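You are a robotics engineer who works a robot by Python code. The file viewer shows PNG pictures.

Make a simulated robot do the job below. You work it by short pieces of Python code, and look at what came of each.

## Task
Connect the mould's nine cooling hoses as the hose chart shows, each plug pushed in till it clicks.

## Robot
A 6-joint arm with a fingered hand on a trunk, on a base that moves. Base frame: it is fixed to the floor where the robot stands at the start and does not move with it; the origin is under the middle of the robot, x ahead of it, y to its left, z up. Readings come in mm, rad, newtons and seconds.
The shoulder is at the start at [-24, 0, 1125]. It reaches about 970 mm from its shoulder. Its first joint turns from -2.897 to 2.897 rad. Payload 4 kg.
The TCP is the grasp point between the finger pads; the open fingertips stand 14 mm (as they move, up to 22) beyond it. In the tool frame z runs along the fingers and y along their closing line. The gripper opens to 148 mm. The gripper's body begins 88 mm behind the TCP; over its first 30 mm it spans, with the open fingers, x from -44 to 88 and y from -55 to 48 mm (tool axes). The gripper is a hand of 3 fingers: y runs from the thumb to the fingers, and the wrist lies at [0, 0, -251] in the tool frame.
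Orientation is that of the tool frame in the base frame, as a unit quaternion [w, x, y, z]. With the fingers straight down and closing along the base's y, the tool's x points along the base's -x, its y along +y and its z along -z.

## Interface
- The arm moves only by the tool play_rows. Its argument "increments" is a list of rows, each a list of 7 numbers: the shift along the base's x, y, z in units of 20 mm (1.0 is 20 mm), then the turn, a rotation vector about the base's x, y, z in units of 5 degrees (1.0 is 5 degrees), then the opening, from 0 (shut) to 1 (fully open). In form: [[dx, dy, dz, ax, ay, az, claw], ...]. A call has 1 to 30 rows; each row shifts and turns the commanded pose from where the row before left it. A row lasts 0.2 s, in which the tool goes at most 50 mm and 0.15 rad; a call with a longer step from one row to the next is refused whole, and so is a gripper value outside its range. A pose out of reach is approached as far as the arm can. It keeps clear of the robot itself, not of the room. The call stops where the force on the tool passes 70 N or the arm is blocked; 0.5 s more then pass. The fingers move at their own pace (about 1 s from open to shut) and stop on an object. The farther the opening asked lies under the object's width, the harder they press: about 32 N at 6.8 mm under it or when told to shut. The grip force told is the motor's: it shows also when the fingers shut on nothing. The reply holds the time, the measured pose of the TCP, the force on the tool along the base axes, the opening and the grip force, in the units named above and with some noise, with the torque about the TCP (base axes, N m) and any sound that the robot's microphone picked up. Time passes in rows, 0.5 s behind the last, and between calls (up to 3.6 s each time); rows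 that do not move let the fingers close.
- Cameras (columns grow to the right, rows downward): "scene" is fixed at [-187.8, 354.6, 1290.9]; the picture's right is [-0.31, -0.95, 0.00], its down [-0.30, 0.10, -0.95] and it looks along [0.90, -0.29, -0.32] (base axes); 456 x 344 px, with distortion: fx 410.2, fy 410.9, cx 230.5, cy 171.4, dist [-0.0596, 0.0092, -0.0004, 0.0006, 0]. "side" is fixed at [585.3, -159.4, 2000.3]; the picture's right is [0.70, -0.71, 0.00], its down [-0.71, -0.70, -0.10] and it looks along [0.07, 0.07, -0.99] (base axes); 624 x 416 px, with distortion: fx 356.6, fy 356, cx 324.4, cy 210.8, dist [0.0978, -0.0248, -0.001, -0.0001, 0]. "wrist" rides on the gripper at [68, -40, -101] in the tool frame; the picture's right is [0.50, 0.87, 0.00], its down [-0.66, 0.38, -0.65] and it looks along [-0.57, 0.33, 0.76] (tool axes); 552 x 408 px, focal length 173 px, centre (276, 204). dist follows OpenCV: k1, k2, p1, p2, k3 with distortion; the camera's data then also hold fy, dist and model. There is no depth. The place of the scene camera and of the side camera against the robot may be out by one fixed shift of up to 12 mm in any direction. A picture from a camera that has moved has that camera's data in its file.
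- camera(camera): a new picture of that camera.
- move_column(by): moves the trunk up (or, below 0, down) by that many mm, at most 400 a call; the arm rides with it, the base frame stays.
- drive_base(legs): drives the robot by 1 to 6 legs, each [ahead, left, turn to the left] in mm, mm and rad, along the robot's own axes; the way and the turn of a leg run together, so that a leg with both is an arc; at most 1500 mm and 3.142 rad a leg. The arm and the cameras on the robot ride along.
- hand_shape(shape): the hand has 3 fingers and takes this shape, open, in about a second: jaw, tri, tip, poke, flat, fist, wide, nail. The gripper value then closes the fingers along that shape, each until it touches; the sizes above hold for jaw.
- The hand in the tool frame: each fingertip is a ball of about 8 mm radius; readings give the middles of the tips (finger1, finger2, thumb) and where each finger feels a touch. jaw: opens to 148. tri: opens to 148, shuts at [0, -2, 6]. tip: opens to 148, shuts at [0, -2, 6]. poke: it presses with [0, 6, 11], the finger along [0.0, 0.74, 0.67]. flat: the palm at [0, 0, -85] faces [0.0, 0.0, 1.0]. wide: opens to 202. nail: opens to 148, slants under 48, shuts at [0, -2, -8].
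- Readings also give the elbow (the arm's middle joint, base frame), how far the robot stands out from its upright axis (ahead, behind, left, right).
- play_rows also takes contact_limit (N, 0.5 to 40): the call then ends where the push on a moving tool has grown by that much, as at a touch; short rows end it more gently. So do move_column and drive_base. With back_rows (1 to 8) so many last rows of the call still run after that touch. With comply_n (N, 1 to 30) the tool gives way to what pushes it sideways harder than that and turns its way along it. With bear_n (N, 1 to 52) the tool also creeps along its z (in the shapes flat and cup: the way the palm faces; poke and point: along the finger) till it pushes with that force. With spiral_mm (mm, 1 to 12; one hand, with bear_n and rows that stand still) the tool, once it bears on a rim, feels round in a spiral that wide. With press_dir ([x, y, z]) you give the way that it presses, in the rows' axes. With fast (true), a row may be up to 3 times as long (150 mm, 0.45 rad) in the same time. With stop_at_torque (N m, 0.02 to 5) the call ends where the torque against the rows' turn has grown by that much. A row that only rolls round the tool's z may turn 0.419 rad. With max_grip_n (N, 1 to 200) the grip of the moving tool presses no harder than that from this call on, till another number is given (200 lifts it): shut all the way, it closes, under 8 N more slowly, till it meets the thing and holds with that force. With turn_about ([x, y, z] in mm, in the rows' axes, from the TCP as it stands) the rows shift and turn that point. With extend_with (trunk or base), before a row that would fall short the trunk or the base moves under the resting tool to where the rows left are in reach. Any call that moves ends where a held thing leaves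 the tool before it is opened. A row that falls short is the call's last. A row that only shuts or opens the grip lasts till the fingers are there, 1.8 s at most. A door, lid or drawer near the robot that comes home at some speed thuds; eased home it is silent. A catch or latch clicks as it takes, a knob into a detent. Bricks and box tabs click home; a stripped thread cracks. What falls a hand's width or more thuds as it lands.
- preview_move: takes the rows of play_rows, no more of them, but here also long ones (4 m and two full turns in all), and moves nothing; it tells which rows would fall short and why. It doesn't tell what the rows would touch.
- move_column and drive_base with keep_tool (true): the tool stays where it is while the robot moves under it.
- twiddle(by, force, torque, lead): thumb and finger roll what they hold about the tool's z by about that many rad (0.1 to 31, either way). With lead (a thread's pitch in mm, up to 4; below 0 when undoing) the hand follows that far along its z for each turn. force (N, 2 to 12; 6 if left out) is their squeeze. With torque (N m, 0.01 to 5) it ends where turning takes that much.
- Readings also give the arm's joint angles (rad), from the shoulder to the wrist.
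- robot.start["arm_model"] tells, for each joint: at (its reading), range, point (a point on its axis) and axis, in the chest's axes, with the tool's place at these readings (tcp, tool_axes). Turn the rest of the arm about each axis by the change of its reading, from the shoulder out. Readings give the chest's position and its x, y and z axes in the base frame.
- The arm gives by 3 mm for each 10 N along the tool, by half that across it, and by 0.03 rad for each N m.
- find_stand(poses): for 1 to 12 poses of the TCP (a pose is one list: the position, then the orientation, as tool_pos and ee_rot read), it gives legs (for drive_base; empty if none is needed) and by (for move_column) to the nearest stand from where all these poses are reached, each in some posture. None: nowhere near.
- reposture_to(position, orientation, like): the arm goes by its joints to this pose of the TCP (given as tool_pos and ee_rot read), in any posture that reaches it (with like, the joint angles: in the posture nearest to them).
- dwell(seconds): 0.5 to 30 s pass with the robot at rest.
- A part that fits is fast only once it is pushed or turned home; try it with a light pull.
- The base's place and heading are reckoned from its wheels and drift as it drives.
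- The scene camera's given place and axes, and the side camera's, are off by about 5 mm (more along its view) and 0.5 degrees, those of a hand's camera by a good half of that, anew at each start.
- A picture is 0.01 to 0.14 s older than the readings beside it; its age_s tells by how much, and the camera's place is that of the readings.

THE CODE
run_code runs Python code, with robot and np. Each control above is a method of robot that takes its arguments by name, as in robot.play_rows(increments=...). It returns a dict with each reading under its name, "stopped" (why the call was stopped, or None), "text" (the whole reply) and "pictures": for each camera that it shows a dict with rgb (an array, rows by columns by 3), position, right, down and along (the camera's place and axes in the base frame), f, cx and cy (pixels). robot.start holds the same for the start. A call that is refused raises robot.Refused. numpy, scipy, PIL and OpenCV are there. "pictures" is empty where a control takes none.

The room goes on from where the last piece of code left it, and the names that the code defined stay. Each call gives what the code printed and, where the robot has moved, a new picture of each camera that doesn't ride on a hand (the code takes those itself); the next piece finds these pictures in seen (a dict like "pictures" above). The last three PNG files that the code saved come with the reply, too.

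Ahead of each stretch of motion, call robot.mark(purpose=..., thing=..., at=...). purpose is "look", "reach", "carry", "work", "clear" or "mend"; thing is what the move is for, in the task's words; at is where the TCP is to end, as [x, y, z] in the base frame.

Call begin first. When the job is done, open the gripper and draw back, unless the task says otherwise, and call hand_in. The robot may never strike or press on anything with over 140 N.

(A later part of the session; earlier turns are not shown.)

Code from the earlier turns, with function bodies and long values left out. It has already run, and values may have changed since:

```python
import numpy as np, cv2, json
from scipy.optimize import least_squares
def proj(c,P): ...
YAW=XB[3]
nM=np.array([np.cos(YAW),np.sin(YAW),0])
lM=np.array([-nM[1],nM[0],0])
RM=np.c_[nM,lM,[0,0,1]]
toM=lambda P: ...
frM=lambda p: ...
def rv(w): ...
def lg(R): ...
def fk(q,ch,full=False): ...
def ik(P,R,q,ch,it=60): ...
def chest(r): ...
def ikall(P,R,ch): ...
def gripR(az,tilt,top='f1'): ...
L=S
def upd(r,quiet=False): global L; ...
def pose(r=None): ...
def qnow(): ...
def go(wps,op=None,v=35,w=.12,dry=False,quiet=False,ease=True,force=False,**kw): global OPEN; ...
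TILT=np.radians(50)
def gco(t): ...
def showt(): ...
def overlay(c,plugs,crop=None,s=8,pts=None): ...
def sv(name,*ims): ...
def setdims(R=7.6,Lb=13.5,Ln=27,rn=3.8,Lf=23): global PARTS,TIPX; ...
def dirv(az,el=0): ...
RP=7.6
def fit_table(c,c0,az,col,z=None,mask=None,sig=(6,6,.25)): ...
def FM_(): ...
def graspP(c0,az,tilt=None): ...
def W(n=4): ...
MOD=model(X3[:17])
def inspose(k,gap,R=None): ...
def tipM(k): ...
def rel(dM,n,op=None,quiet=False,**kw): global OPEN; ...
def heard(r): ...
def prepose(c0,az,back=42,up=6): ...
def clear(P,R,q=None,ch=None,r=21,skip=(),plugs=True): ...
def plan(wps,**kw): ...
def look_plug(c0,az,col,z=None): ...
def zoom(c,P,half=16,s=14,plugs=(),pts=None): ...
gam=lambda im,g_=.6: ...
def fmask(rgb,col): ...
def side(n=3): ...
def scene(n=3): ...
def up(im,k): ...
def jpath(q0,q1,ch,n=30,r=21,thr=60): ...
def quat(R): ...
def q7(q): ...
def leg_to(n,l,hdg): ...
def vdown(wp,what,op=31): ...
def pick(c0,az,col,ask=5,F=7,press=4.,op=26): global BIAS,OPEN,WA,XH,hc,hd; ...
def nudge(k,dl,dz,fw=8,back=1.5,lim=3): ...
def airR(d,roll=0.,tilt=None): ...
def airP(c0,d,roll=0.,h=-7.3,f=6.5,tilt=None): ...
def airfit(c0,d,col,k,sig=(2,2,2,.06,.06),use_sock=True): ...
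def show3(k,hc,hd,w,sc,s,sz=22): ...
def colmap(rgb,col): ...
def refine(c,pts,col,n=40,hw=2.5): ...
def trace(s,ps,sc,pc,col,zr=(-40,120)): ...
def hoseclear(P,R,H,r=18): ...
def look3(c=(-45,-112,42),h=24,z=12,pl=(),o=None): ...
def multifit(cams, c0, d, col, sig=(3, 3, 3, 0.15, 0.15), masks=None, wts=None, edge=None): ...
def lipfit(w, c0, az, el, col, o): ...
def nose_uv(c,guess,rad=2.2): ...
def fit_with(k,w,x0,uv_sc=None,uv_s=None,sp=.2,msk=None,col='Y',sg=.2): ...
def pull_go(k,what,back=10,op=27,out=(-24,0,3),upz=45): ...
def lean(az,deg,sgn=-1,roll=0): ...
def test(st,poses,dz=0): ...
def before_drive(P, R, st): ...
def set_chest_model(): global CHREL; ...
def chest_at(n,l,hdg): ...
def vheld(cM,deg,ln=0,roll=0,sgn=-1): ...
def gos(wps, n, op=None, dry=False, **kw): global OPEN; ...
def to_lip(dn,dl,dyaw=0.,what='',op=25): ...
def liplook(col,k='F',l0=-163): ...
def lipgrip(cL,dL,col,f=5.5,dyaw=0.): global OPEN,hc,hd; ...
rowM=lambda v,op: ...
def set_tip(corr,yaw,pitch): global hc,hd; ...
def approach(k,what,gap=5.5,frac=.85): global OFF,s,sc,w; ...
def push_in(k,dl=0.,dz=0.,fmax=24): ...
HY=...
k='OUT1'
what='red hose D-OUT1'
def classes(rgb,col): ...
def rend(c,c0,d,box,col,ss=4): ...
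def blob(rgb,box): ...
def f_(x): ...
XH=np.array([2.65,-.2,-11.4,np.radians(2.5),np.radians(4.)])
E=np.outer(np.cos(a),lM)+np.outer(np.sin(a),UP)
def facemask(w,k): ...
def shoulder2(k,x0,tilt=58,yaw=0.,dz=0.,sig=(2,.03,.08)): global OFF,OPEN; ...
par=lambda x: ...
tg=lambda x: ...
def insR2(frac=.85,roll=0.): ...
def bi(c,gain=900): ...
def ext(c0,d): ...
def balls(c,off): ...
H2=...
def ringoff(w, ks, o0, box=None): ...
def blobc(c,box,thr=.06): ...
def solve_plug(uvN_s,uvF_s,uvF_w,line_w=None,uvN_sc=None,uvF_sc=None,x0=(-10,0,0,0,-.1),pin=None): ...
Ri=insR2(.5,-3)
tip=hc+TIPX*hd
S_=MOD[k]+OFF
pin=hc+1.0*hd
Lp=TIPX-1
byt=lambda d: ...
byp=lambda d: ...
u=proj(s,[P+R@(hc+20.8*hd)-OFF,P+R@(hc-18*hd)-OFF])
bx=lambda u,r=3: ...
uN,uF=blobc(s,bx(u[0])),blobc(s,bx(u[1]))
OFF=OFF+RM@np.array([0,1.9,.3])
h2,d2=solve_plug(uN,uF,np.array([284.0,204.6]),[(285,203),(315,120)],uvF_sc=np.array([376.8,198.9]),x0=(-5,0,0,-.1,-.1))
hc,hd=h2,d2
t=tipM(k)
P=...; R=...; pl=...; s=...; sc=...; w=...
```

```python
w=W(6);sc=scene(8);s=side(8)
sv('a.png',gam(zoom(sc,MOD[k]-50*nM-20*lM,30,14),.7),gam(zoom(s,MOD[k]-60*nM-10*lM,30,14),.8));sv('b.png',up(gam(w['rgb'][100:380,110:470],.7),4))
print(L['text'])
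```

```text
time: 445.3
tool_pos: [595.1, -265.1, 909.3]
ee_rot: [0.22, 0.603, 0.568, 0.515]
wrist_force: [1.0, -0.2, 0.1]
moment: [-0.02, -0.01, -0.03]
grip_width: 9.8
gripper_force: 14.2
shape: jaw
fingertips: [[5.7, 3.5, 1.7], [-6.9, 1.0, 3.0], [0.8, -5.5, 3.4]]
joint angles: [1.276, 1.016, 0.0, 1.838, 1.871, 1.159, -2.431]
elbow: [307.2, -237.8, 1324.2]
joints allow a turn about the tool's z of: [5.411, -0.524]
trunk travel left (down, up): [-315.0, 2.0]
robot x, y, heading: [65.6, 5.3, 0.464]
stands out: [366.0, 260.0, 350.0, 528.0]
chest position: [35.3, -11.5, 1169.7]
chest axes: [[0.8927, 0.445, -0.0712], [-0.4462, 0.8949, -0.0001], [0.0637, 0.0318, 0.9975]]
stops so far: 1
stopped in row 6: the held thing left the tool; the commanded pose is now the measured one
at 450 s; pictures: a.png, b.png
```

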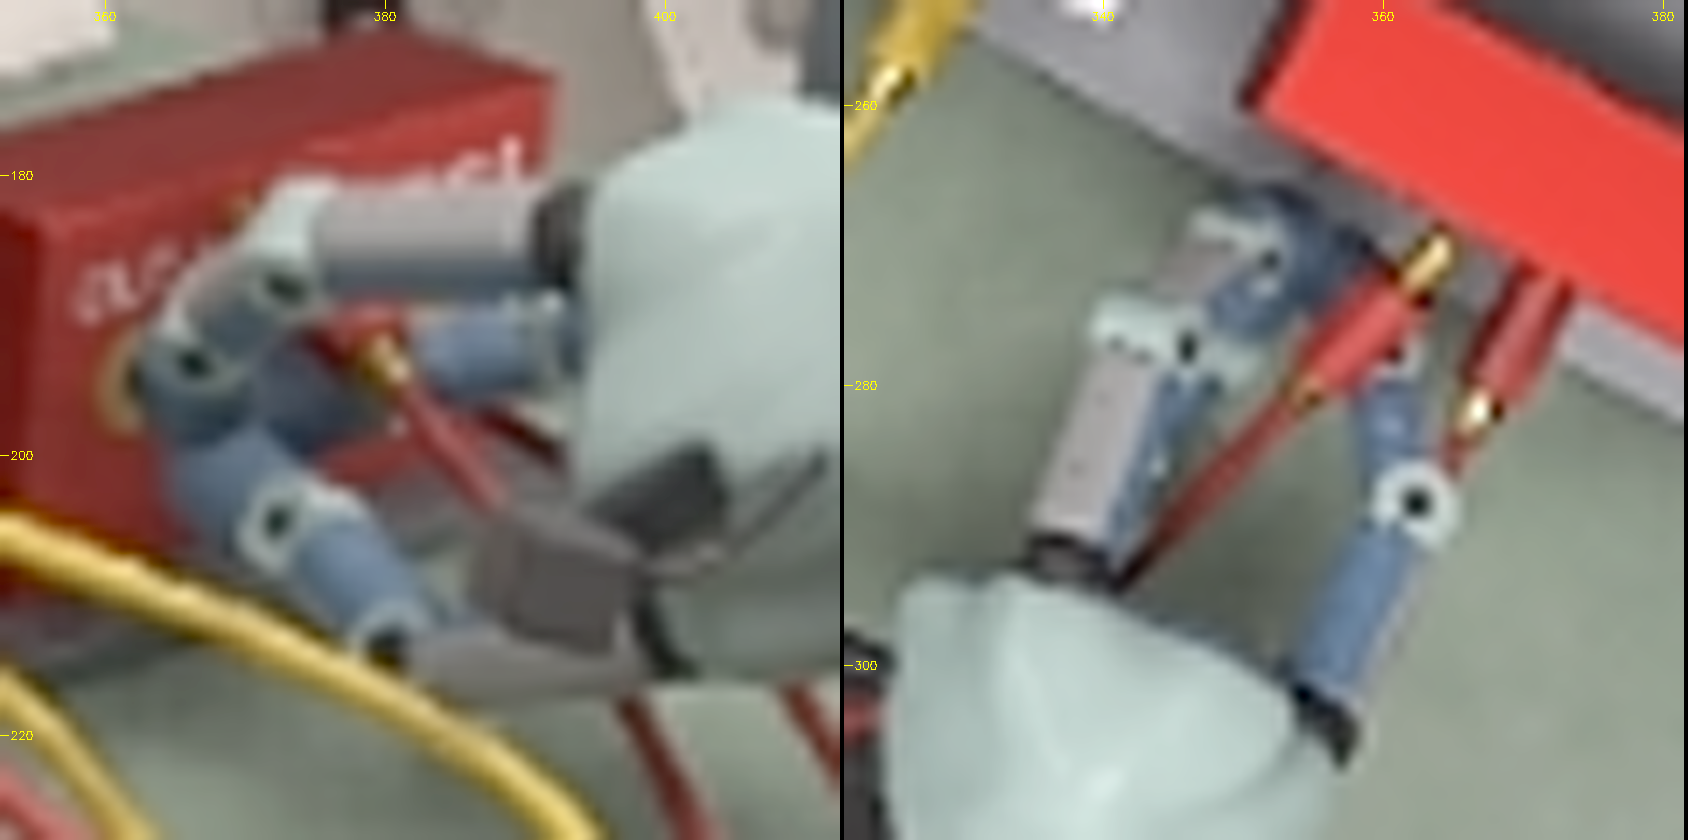

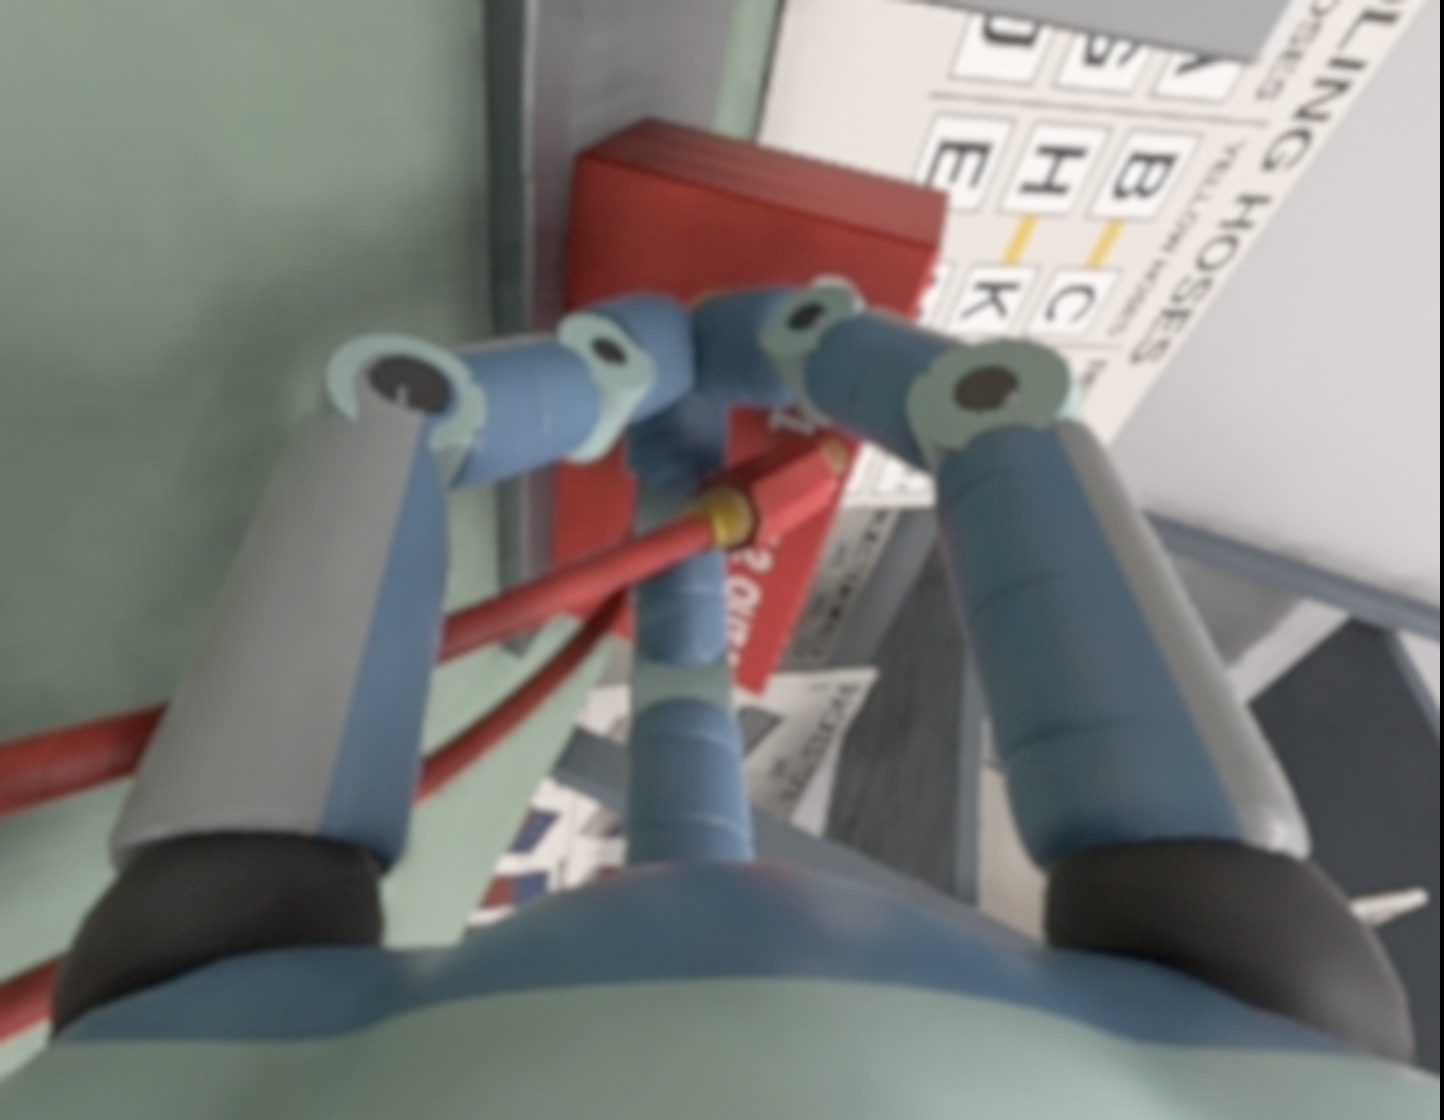

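```python
P,R=pose();R2=gripR(YAW+np.radians(-15),np.radians(50));P2=frM([-74,-184,31])
robot.mark(purpose='mend',thing='red hose D-OUT1, let the slipped plug down onto the table',at=list(map(float,P2)))
wp=[(P+RM@np.array([-20,10,0]),rv(lg(R2@R.T)*.15)@R),(frM([-66,-186,42]),rv(lg(R2@R.T)*.75)@R),(P2,R2)]
plan(wp,r=8,v=7,w=.08)
print({a_:(round(float(b_[0]),1),b_[1]) for a_,b_ in clear(P2,R2,r=36).items() if b_[0]<20},hoseclear(P2,R2,H2,36)[:2],hoseclear(P2,R2,HY,36)[:2])
r=go(wp,v=7,w=.08,quiet=True);print(FM_());showt()
w=W(3);sc=scene(4);s=side(4)
sv('a.png',gam(zoom(sc,frM([-70,-190,35]),30,12),.7),gam(zoom(s,frM([-70,-190,35]),30,12),.8));sv('b.png',up(gam(w['rgb'][100:380,110:470],.7),3))
```

```text
rows 15 ikerr 0.0002 margin 0.41 maxstep 0.06 minJ6 0.82 qend [ 1.18  0.81  2.15  2.26  0.82 -1.89]
clear {'red': (10.3, 'sph0', 'row0'), 'plate': (24.5, 'sph21', 'row0'), 'table': (10.0, 'sph26', 'row0'), 'plugOUT2': (3.6, 'sph14', 'row0')}
{'table': (5.6, 11)} (np.float64(4.5), 14) (np.float64(20.6), 26)
[ 0.15 -0.88 -0.6 ]
tips(f,s,h) [[8.2, 0.3, 1.8], [1.7, 5.5, -6.3], [3.8, -4.7, -5.6]] touch []
at 453 s; pictures: scene, side, a.png, b.png
```

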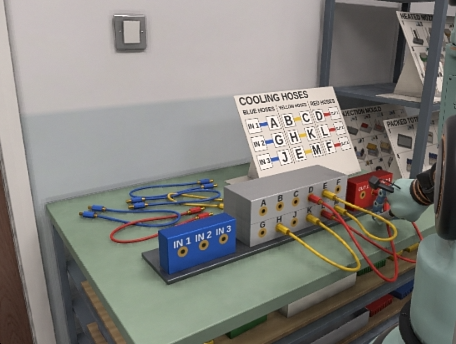

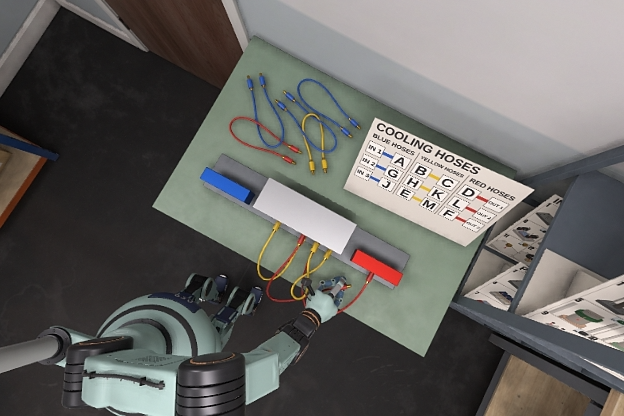

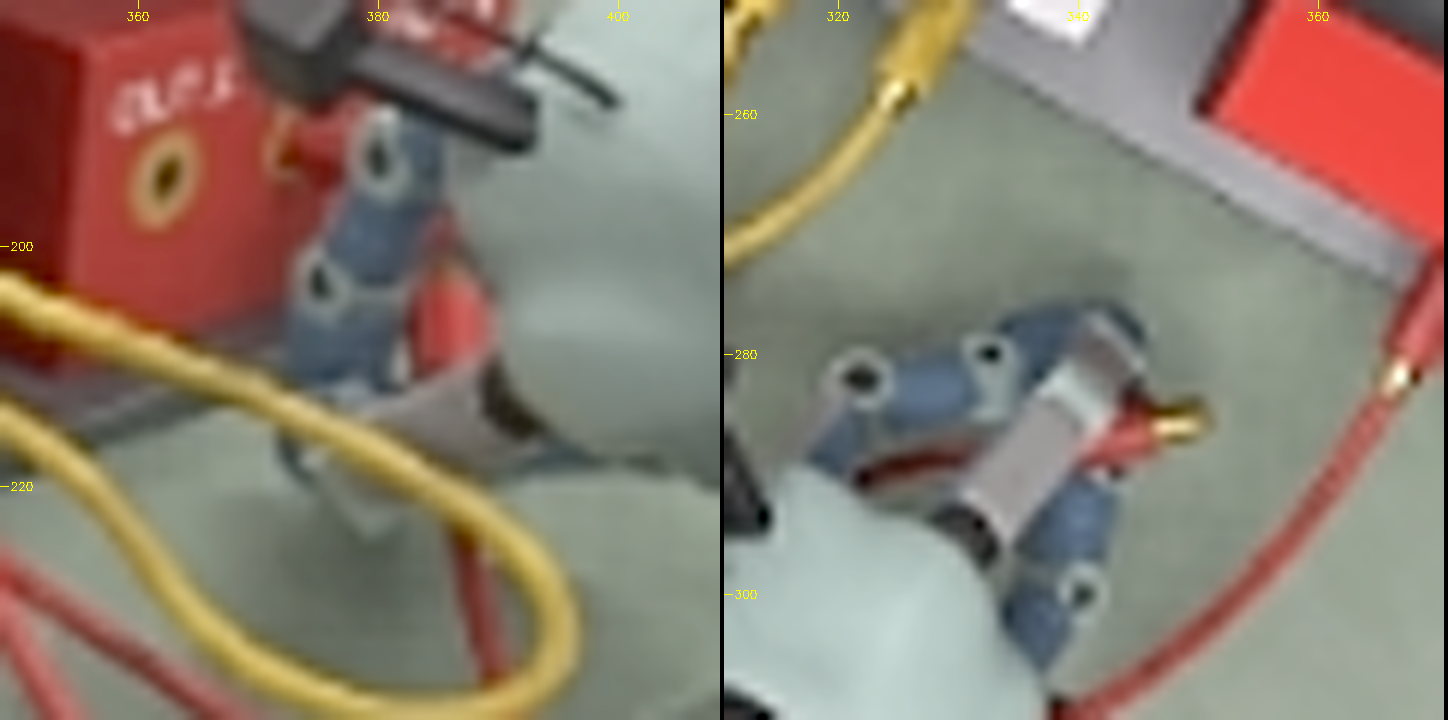

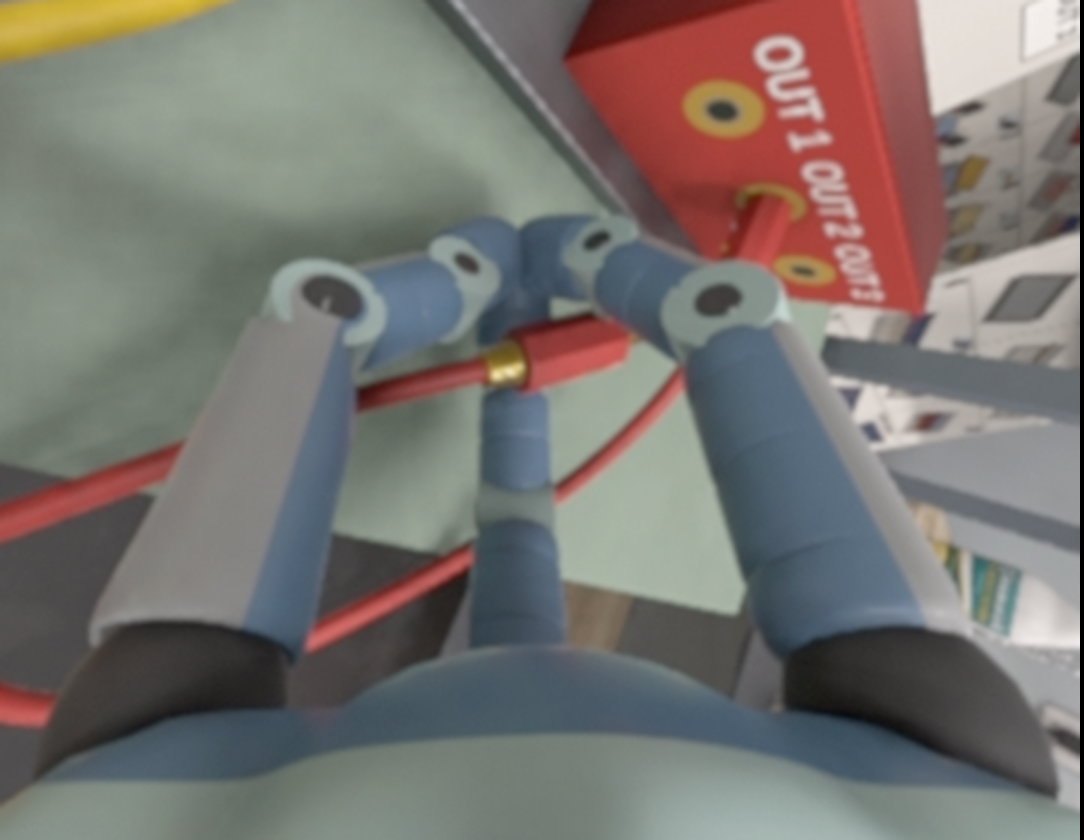

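```python
r=rel([-8,-2,3],5,op=62/148,quiet=True,max_grip_n=200);print(FM_());showt()
w=W(3);sc=scene(4);s=side(4)
sv('a.png',gam(zoom(sc,frM([-70,-190,35]),30,12),.7),gam(zoom(s,frM([-70,-190,35]),30,12),.8));sv('b.png',up(gam(w['rgb'][100:380,110:470],.7),3))
```

```text
[-0.57  0.17  0.8 ]
tips(f,s,h) [[29.2, -1.0, 26.4], [-8.3, 32.8, -19.5], [-7.6, -34.3, -18.2]] touch []
at 455 s; pictures: scene, side, a.png, b.png
```

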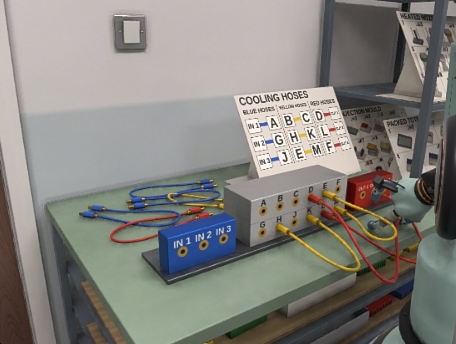

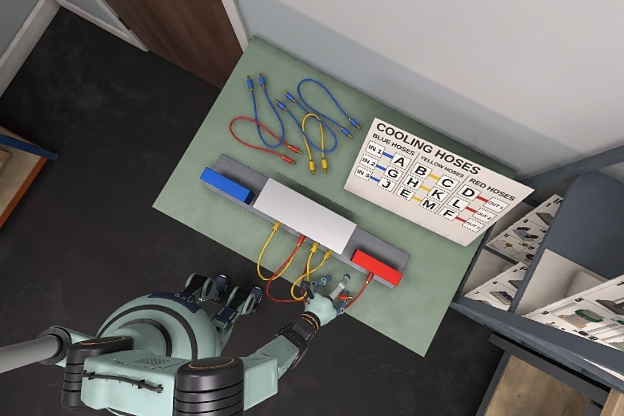

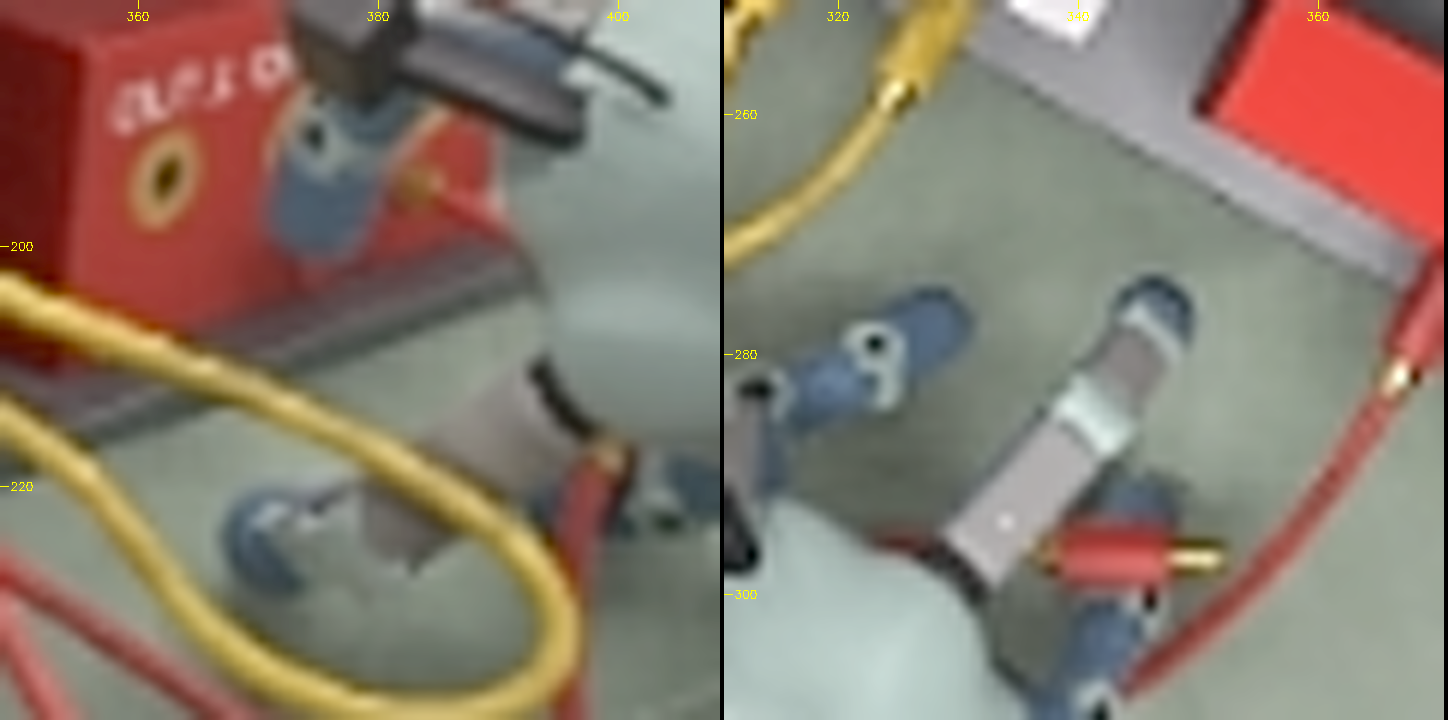

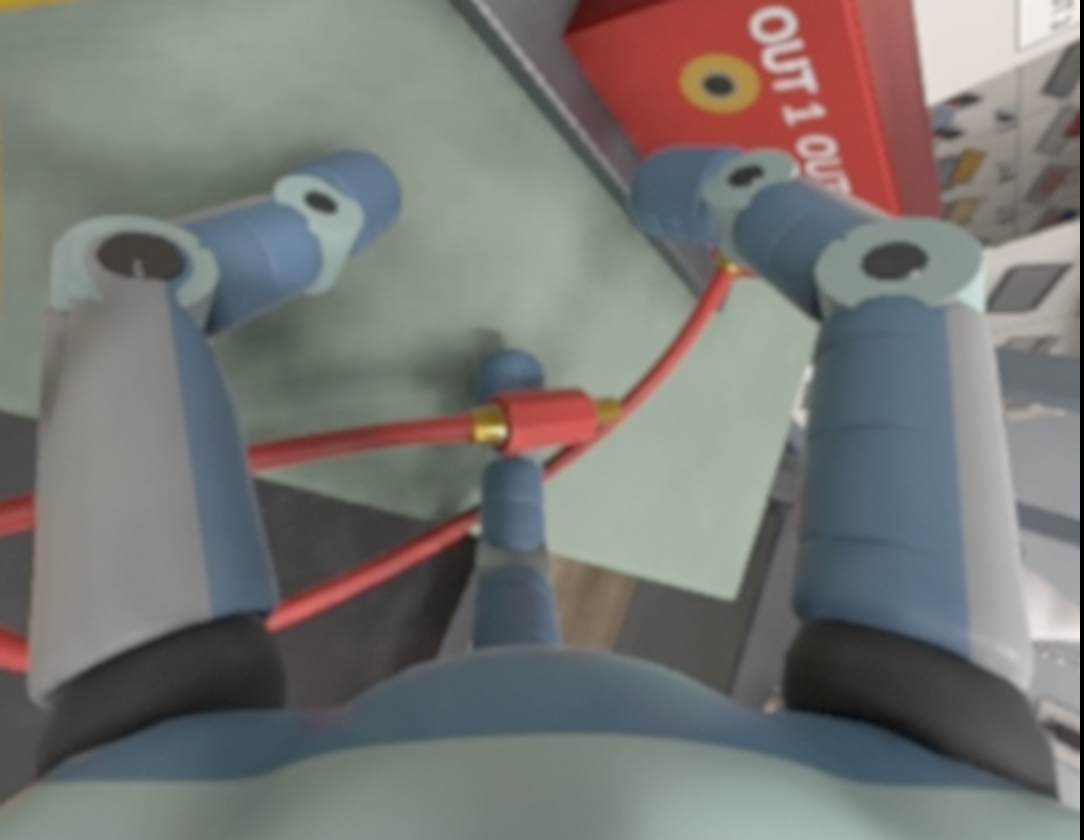

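```python
P,R=pose();R2=gripR(YAW+np.radians(-15),np.radians(20));P2=frM([-60,-176,29])
print({a_:(round(float(b_[0]),1),b_[1]) for a_,b_ in clear(P2,R2,r=39).items() if b_[0]<20},hoseclear(P2,R2,H2,39)[:2],hoseclear(P2,R2,HY,39)[:2])
plan([(P2,R2)],r=39,v=8,w=.08)
Ps,Rs,qs=go([(P2,R2)],v=8,w=.08,dry=True)
if np.abs(np.diff(qs,axis=0)).max()<.25:
    r=go([(P2,R2)],v=8,w=.08,quiet=True);print(FM_());showt()
    w=W(3);sc=scene(4);s=side(4)
    sv('a.png',gam(zoom(sc,frM([-70,-190,35]),30,12),.7),gam(zoom(s,frM([-70,-190,35]),30,12),.8));sv('b.png',up(gam(w['rgb'][100:380,110:470],.7),3))
```

```text
{'red': (0.7, 3), 'table': (11.5, 11)} (np.float64(18.1), 13) (np.float64(6.7), 24)
rows 9 ikerr 0.0001 margin 0.41 maxstep 0.33 minJ6 0.30 qend [ 1.01  0.72  1.9   0.94  0.3  -0.41]
clear {'red': (0.7, 'sph3', 'row9'), 'plate': (21.9, 'sph0', 'row9'), 'table': (7.3, 'sph21', 'row0'), 'plugM': (23.1, 'sph23', 'row9')}
rows 9 ikerr 0.0001 margin 0.41 maxstep 0.33 minJ6 0.30 qend [ 1.01  0.72  1.9   0.94  0.3  -0.41]
at 455 s; pictures: none, as the robot has not moved
```

```python
P2=frM([-65,-174,28]);plan([(P2,R2)],r=39,v=8,w=.055)
r=go([(P2,R2)],v=8,w=.055,quiet=True);print(FM_());showt()
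w=W(3);sc=scene(4);s=side(4)
sv('a.png',gam(zoom(sc,frM([-70,-190,35]),30,12),.7),gam(zoom(s,frM([-70,-190,35]),30,12),.8));sv('b.png',up(gam(w['rgb'][100:380,110:470],.7),3))
```

```text
rows 12 ikerr 0.0002 margin 0.41 maxstep 0.25 minJ6 0.30 qend [ 1.01  0.71  1.92  0.98  0.3  -0.45]
clear {'red': (5.7, 'sph3', 'row12'), 'plate': (22.5, 'sph0', 'row12'), 'table': (7.3, 'sph21', 'row0')}
[-0.81 -0.28 -0.2 ]
tips(f,s,h) [[29.2, -1.0, 26.4], [-8.2, 34.1, -18.7], [-7.6, -34.3, -18.2]] touch []
at 457 s; pictures: scene, side, a.png, b.png
```

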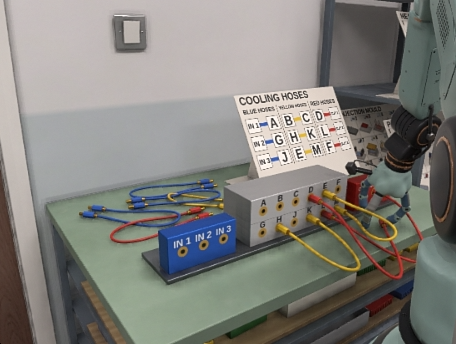

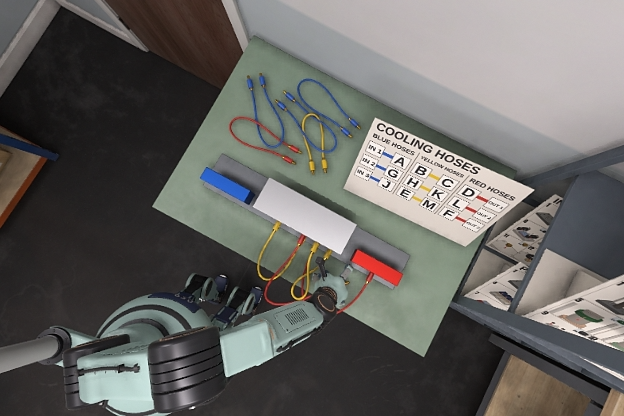

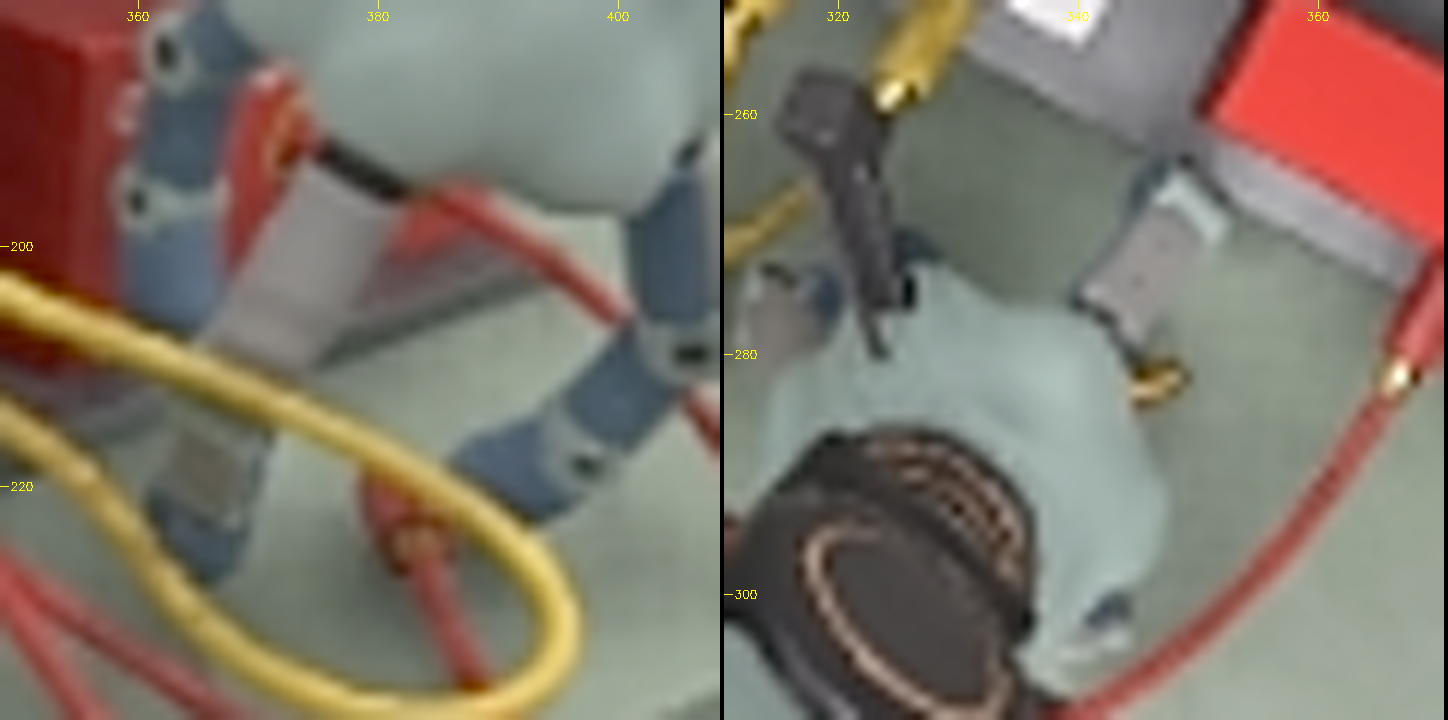

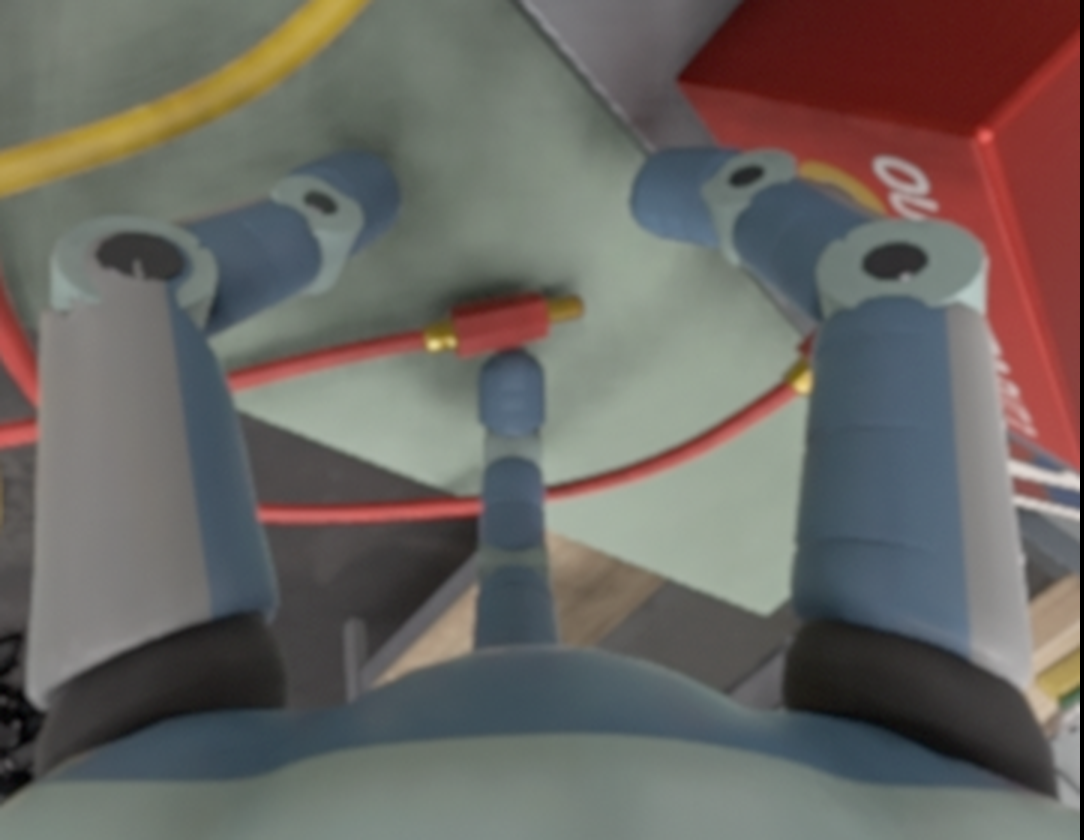

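```python
w=W(6);c0=frM([-78,-192,RP]);c1,a1,e=fit_table(w,c0,YAW+np.radians(-42),'R',mask=fmask(w['rgb'],'R'));print(toM(c1),np.degrees(a1-YAW),e)
sv('a.png',gam(overlay(w,[(c1,dirv(a1))],s=6),.7))
ch=chest(L);P,R=pose()
for up0,up1 in((25,20),(35,30),(45,40)):
    Pa=P+RM@np.array([-6,0,up0]);qa,_=ik(Pa,R,qnow(),ch)
    P1,R1=prepose(c1,a1,back=40,up=up1);q1=[q for q in ikall(P1,R1,ch) if q[4]<0][0];print(qa.round(2),q1.round(2))
    jpath(qa,q1,ch,r=22)
    PR=[fk(qa+(q1-qa)*t,ch)[:2] for t in np.linspace(0,1,9)]
    print([toM(p).round().tolist() for p,_ in PR],min(hoseclear(p,r_,HY,22)[0] for p,r_ in PR),min(hoseclear(p,r_,H2,22)[0] for p,r_ in PR))
```

```text
[ -82.45 -191.92    7.6 ] -43.60513296549368 0.0318550600888945
[ 1.03  0.65  1.95  0.92  0.33 -0.39] [ 1.    0.66  2.41 -0.12 -0.84  1.13]
dev 67 sink 24 clear {'mould': (45.3, 'sph6', 'row0'), 'red': (28.5, 'sph4', 'row0'), 'plate': (51.3, 'sph0', 'row0'), 'table': (9.0, 'sph21', 'row12'), 'plugM': (39.4, 'sph22', 'row0'), 'plugE': (55.8, 'sph35', 'row6'), 'plugOUT2': (52.1, 'sph3', 'row3')}
[[-72.0, -175.0, 54.0], [-103.0, -186.0, 39.0], [-126.0, -197.0, 32.0], [-141.0, -206.0, 30.0], [-147.0, -212.0, 32.0], [-145.0, -212.0, 37.0], [-137.0, -205.0, 44.0], [-124.0, -190.0, 53.0], [-109.0, -167.0, 64.0]] 11.1 11.6
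[ 1.03  0.63  1.95  0.87  0.34 -0.34] [ 1.    0.63  2.42 -0.12 -0.82  1.13]
dev 65 sink 23 clear {'mould': (45.6, 'sph5', 'row0'), 'red': (28.7, 'sph3', 'row0'), 'plate': (59.7, 'sph0', 'row0'), 'table': (19.8, 'sph21', 'row12'), 'plugM': (43.3, 'sph22', 'row0'), 'plugOUT2': (53.5, 'sph3', 'row4')}
[[-72.0, -175.0, 64.0], [-101.0, -187.0, 50.0], [-123.0, -198.0, 42.0], [-137.0, -206.0, 41.0], [-144.0, -211.0, 43.0], [-142.0, -211.0, 48.0], [-135.0, -204.0, 55.0], [-123.0, -189.0, 63.0], [-109.0, -167.0, 74.0]] 11.0 19.6
[ 1.04  0.61  1.95  0.83  0.36 -0.29] [ 1.    0.59  2.42 -0.13 -0.79  1.14]
dev 62 sink 22 clear {'mould': (45.8, 'sph5', 'row0'), 'red': (30.5, 'sph3', 'row0'), 'table': (30.7, 'sph21', 'row12'), 'plugM': (48.2, 'sph21', 'row0'), 'plugOUT2': (56.2, 'sph3', 'row5')}
[[-72.0, -175.0, 74.0], [-100.0, -187.0, 60.0], [-121.0, -198.0, 53.0], [-134.0, -206.0, 51.0], [-140.0, -211.0, 53.0], [-140.0, -210.0, 58.0], [-133.0, -203.0, 65.0], [-122.0, -189.0, 74.0], [-109.0, -167.0, 84.0]] 14.6 29.0
at 457 s; pictures: a.png
```

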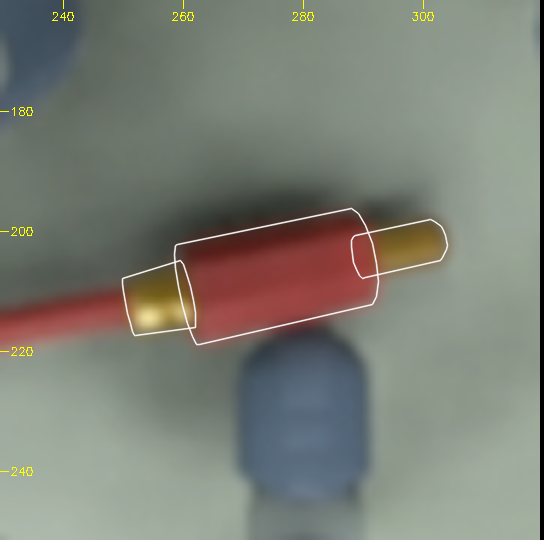

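```python
robot.mark(purpose='mend',thing='red hose D-OUT1, pick the plug up again',at=list(map(float,graspP(c1,a1)[0])))
r=go([(P+RM@np.array([-2,0,20]),R)],v=12,quiet=True,ease=False) if False else None
rows=[rowM([-1,0,10],62/148),rowM([-2,0,16],50/148),rowM([-2,0,14],26/148),rowM([-1,0,6],26/148)];OPEN=26/148
r=upd(robot.play_rows(increments=rows),True);print(FM_(),L['grip_width'])
P1,R1=prepose(c1,a1,back=40,up=34);q1=[q for q in ikall(P1,R1,chest(L)) if q[4]<0][0]
r=upd(robot.reposture_to(position=list(map(float,P1)),orientation=list(map(float,quat(R1))),like=q7(q1)),True);print(r['stopped'],qnow(),toM(pose()[0]),FM_())
Pp,Rp=prepose(c1,a1,back=36,up=6);r=go([(Pp,Rp)],v=16,quiet=True)
c1,a1,im,w=look_plug(c1,a1,'R');sv('a.png',gam(im,.75))
```

```text
[-0.15 -0.48 -0.2 ] 27.0
None [ 1.    0.61  2.42 -0.12 -0.81  1.13] [-108.78 -165.94   79.13] [ 0.27 -0.5   0.3 ]
wrist fit M [ -80.46 -193.2     7.6 ] dir -45.2 moved [ 2.  -1.3  0. ] err 0.028 dP [-1.9  -0.72  0.66]
at 462 s; pictures: scene, side, a.png
```

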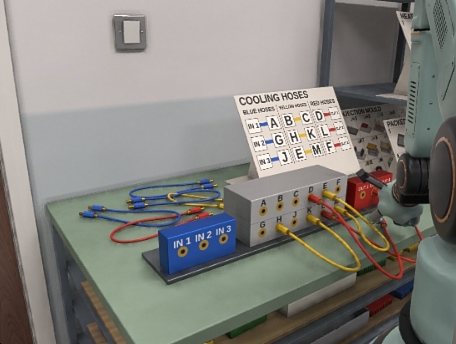

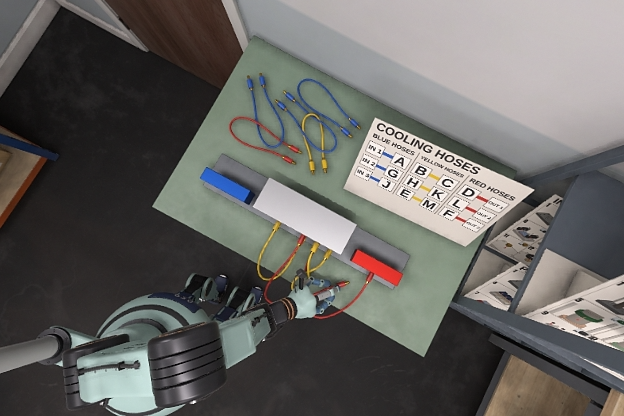

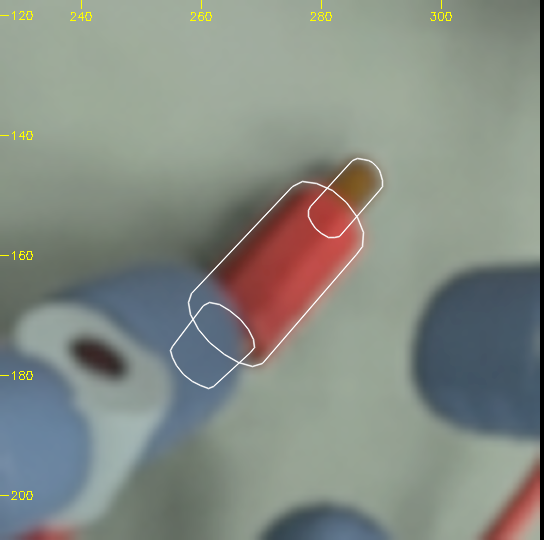

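```python
im=pick(c1-2.0*dirv(a1),a1,'R');XP=XH.copy();WP=WA
if L['grip_width']>14 and abs(XH[2]+10)<3 and abs(XH[3])<.15:
    OFF=RM@np.array([-3.,1.,1.2])
    Pi,Ri=inspose(k,8,R=gripR(YAW+np.radians(4)+XH[3],TILT));P,R=pose()
    robot.mark(purpose='carry',thing=what+', plug to OUT1',at=list(map(float,Pi)))
    Rm=rv(lg(Ri@R.T)*.6)@R
    wp=[(P+RM@np.array([1,-1,9]),rv(lg(Ri@R.T)*.08)@R),(P+(Pi-P)*np.array([.55,.55,.7]),Rm),(Pi-5*nM,Ri),(Pi,Ri)]
    plan(wp,r=15,v=8,w=.09)
    r=go(wp,v=8,w=.09,quiet=True);print(r['stopped'],FM_(),r['gripper_force']);showt()
    w=W(8);sc=scene(10);s=side(10);P,R=pose();print(ringoff(w,['OUT1','OUT2','OUT3'],OFF),tipM(k))
    pl=[(P+R@hc-OFF,R@hd)]
    sv('a.png',im,gam(overlay(w,[(P+R@hc,R@hd)],(245,140,325,222),8,proj(w,MOD[k]+OFF+11*E)),.55))
    sv('b.png',gam(zoom(sc,MOD[k]-24*nM,12,26,plugs=pl),.6),zoom(bi(sc,1500),MOD[k]-24*nM,12,26),gam(zoom(s,MOD[k]-30*nM,12,26,plugs=pl),.7))
```

```text
STOPPED stopped in row 6: the force on the tool changed by as much as was asked; the commanded pose now lies on the row's line, as far along as the tool got
down: TCP-Pg [ 0.3 -2.   2.5] F [-0.7 -0.6  3.7]
tips(f,s,h) [[18.6, -0.6, 11.9], [-2.3, 17.8, -12.5], [-1.6, -17.6, -11.5]] touch [None, [-3.6, 21.3, -20.4], [1.8, -15.3, -21.5]]
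grip 6.7 13.3 [0.7 0.4 4.9] None tcp z 17.5
tips(f,s,h) [[9.7, 0.5, 5.8], [0.6, 14.9, -7.8], [-0.3, -12.0, -8.8]] touch [[14.0, 0.5, -1.6], [0.4, 10.3, -8.5], [1.8, -7.3, -10.8]]
in hand [  5.89   1.33 -10.43] yaw,pitch [-1.4  -0.71] tip [ 33.38   0.66 -10.77] alts [(0.058, -0.7)] res [-0.15 -2.67]
at 466 s; pictures: scene, side
```

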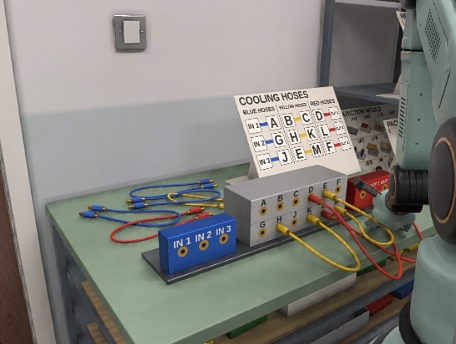

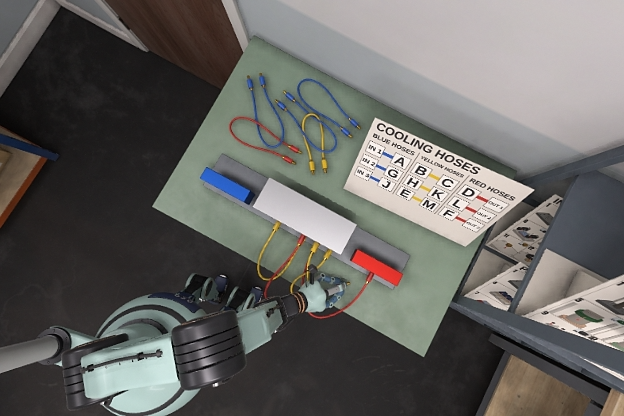

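```python
OFF=RM@np.array([-3.,1.,1.2])
Pi,Ri=inspose(k,8,R=gripR(YAW+np.radians(4)+XH[3],TILT));P,R=pose()
robot.mark(purpose='carry',thing=what+', plug to OUT1',at=list(map(float,Pi)))
Rm=rv(lg(Ri@R.T)*.6)@R
wp=[(P+RM@np.array([1,-1,9]),rv(lg(Ri@R.T)*.08)@R),(P+(Pi-P)*np.array([.55,.55,.7]),Rm),(Pi-5*nM,Ri),(Pi,Ri)]
plan(wp,r=15,v=8,w=.09)
r=go(wp,v=8,w=.09,quiet=True);print(r['stopped'],FM_(),r['gripper_force']);showt()
w=W(8);sc=scene(10);s=side(10);P,R=pose();print(ringoff(w,['OUT1','OUT2','OUT3'],OFF),tipM(k))
pl=[(P+R@hc-OFF,R@hd)]
sv('a.png',im,gam(overlay(w,[(P+R@hc,R@hd)],(245,140,325,222),8,proj(w,MOD[k]+OFF+11*E)),.55))
sv('b.png',gam(zoom(sc,MOD[k]-24*nM,12,26,plugs=pl),.6),zoom(bi(sc,1500),MOD[k]-24*nM,12,26),gam(zoom(s,MOD[k]-30*nM,12,26,plugs=pl),.7))
```

```text
rows 12 ikerr 0.0001 margin 0.30 maxstep 0.16 minJ6 0.77 qend [ 1.24  0.84  1.88 -1.47 -0.82  1.6 ]
clear {'red': (18.8, 'sph2', 'row12'), 'table': (0.1, 'sph21', 'row0'), 'plugOUT2': (11.8, 'sph13', 'row12')}
None [ 0.15  0.16 -0.9 ] 3.2
tips(f,s,h) [[9.9, -1.7, 4.9], [-0.9, 15.3, -10.0], [-1.0, -11.8, -8.5]] touch [None, [-0.3, 8.7, -11.4], [-0.7, -6.2, -10.9]]
[('OUT1', 25, array([1.37, 1.55]), 0.7), ('OUT3', 21, array([1.39, 2.02]), 1.19)] [-9.84 -0.68 -2.28]
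at 470 s; pictures: scene, side, a.png, b.png
```

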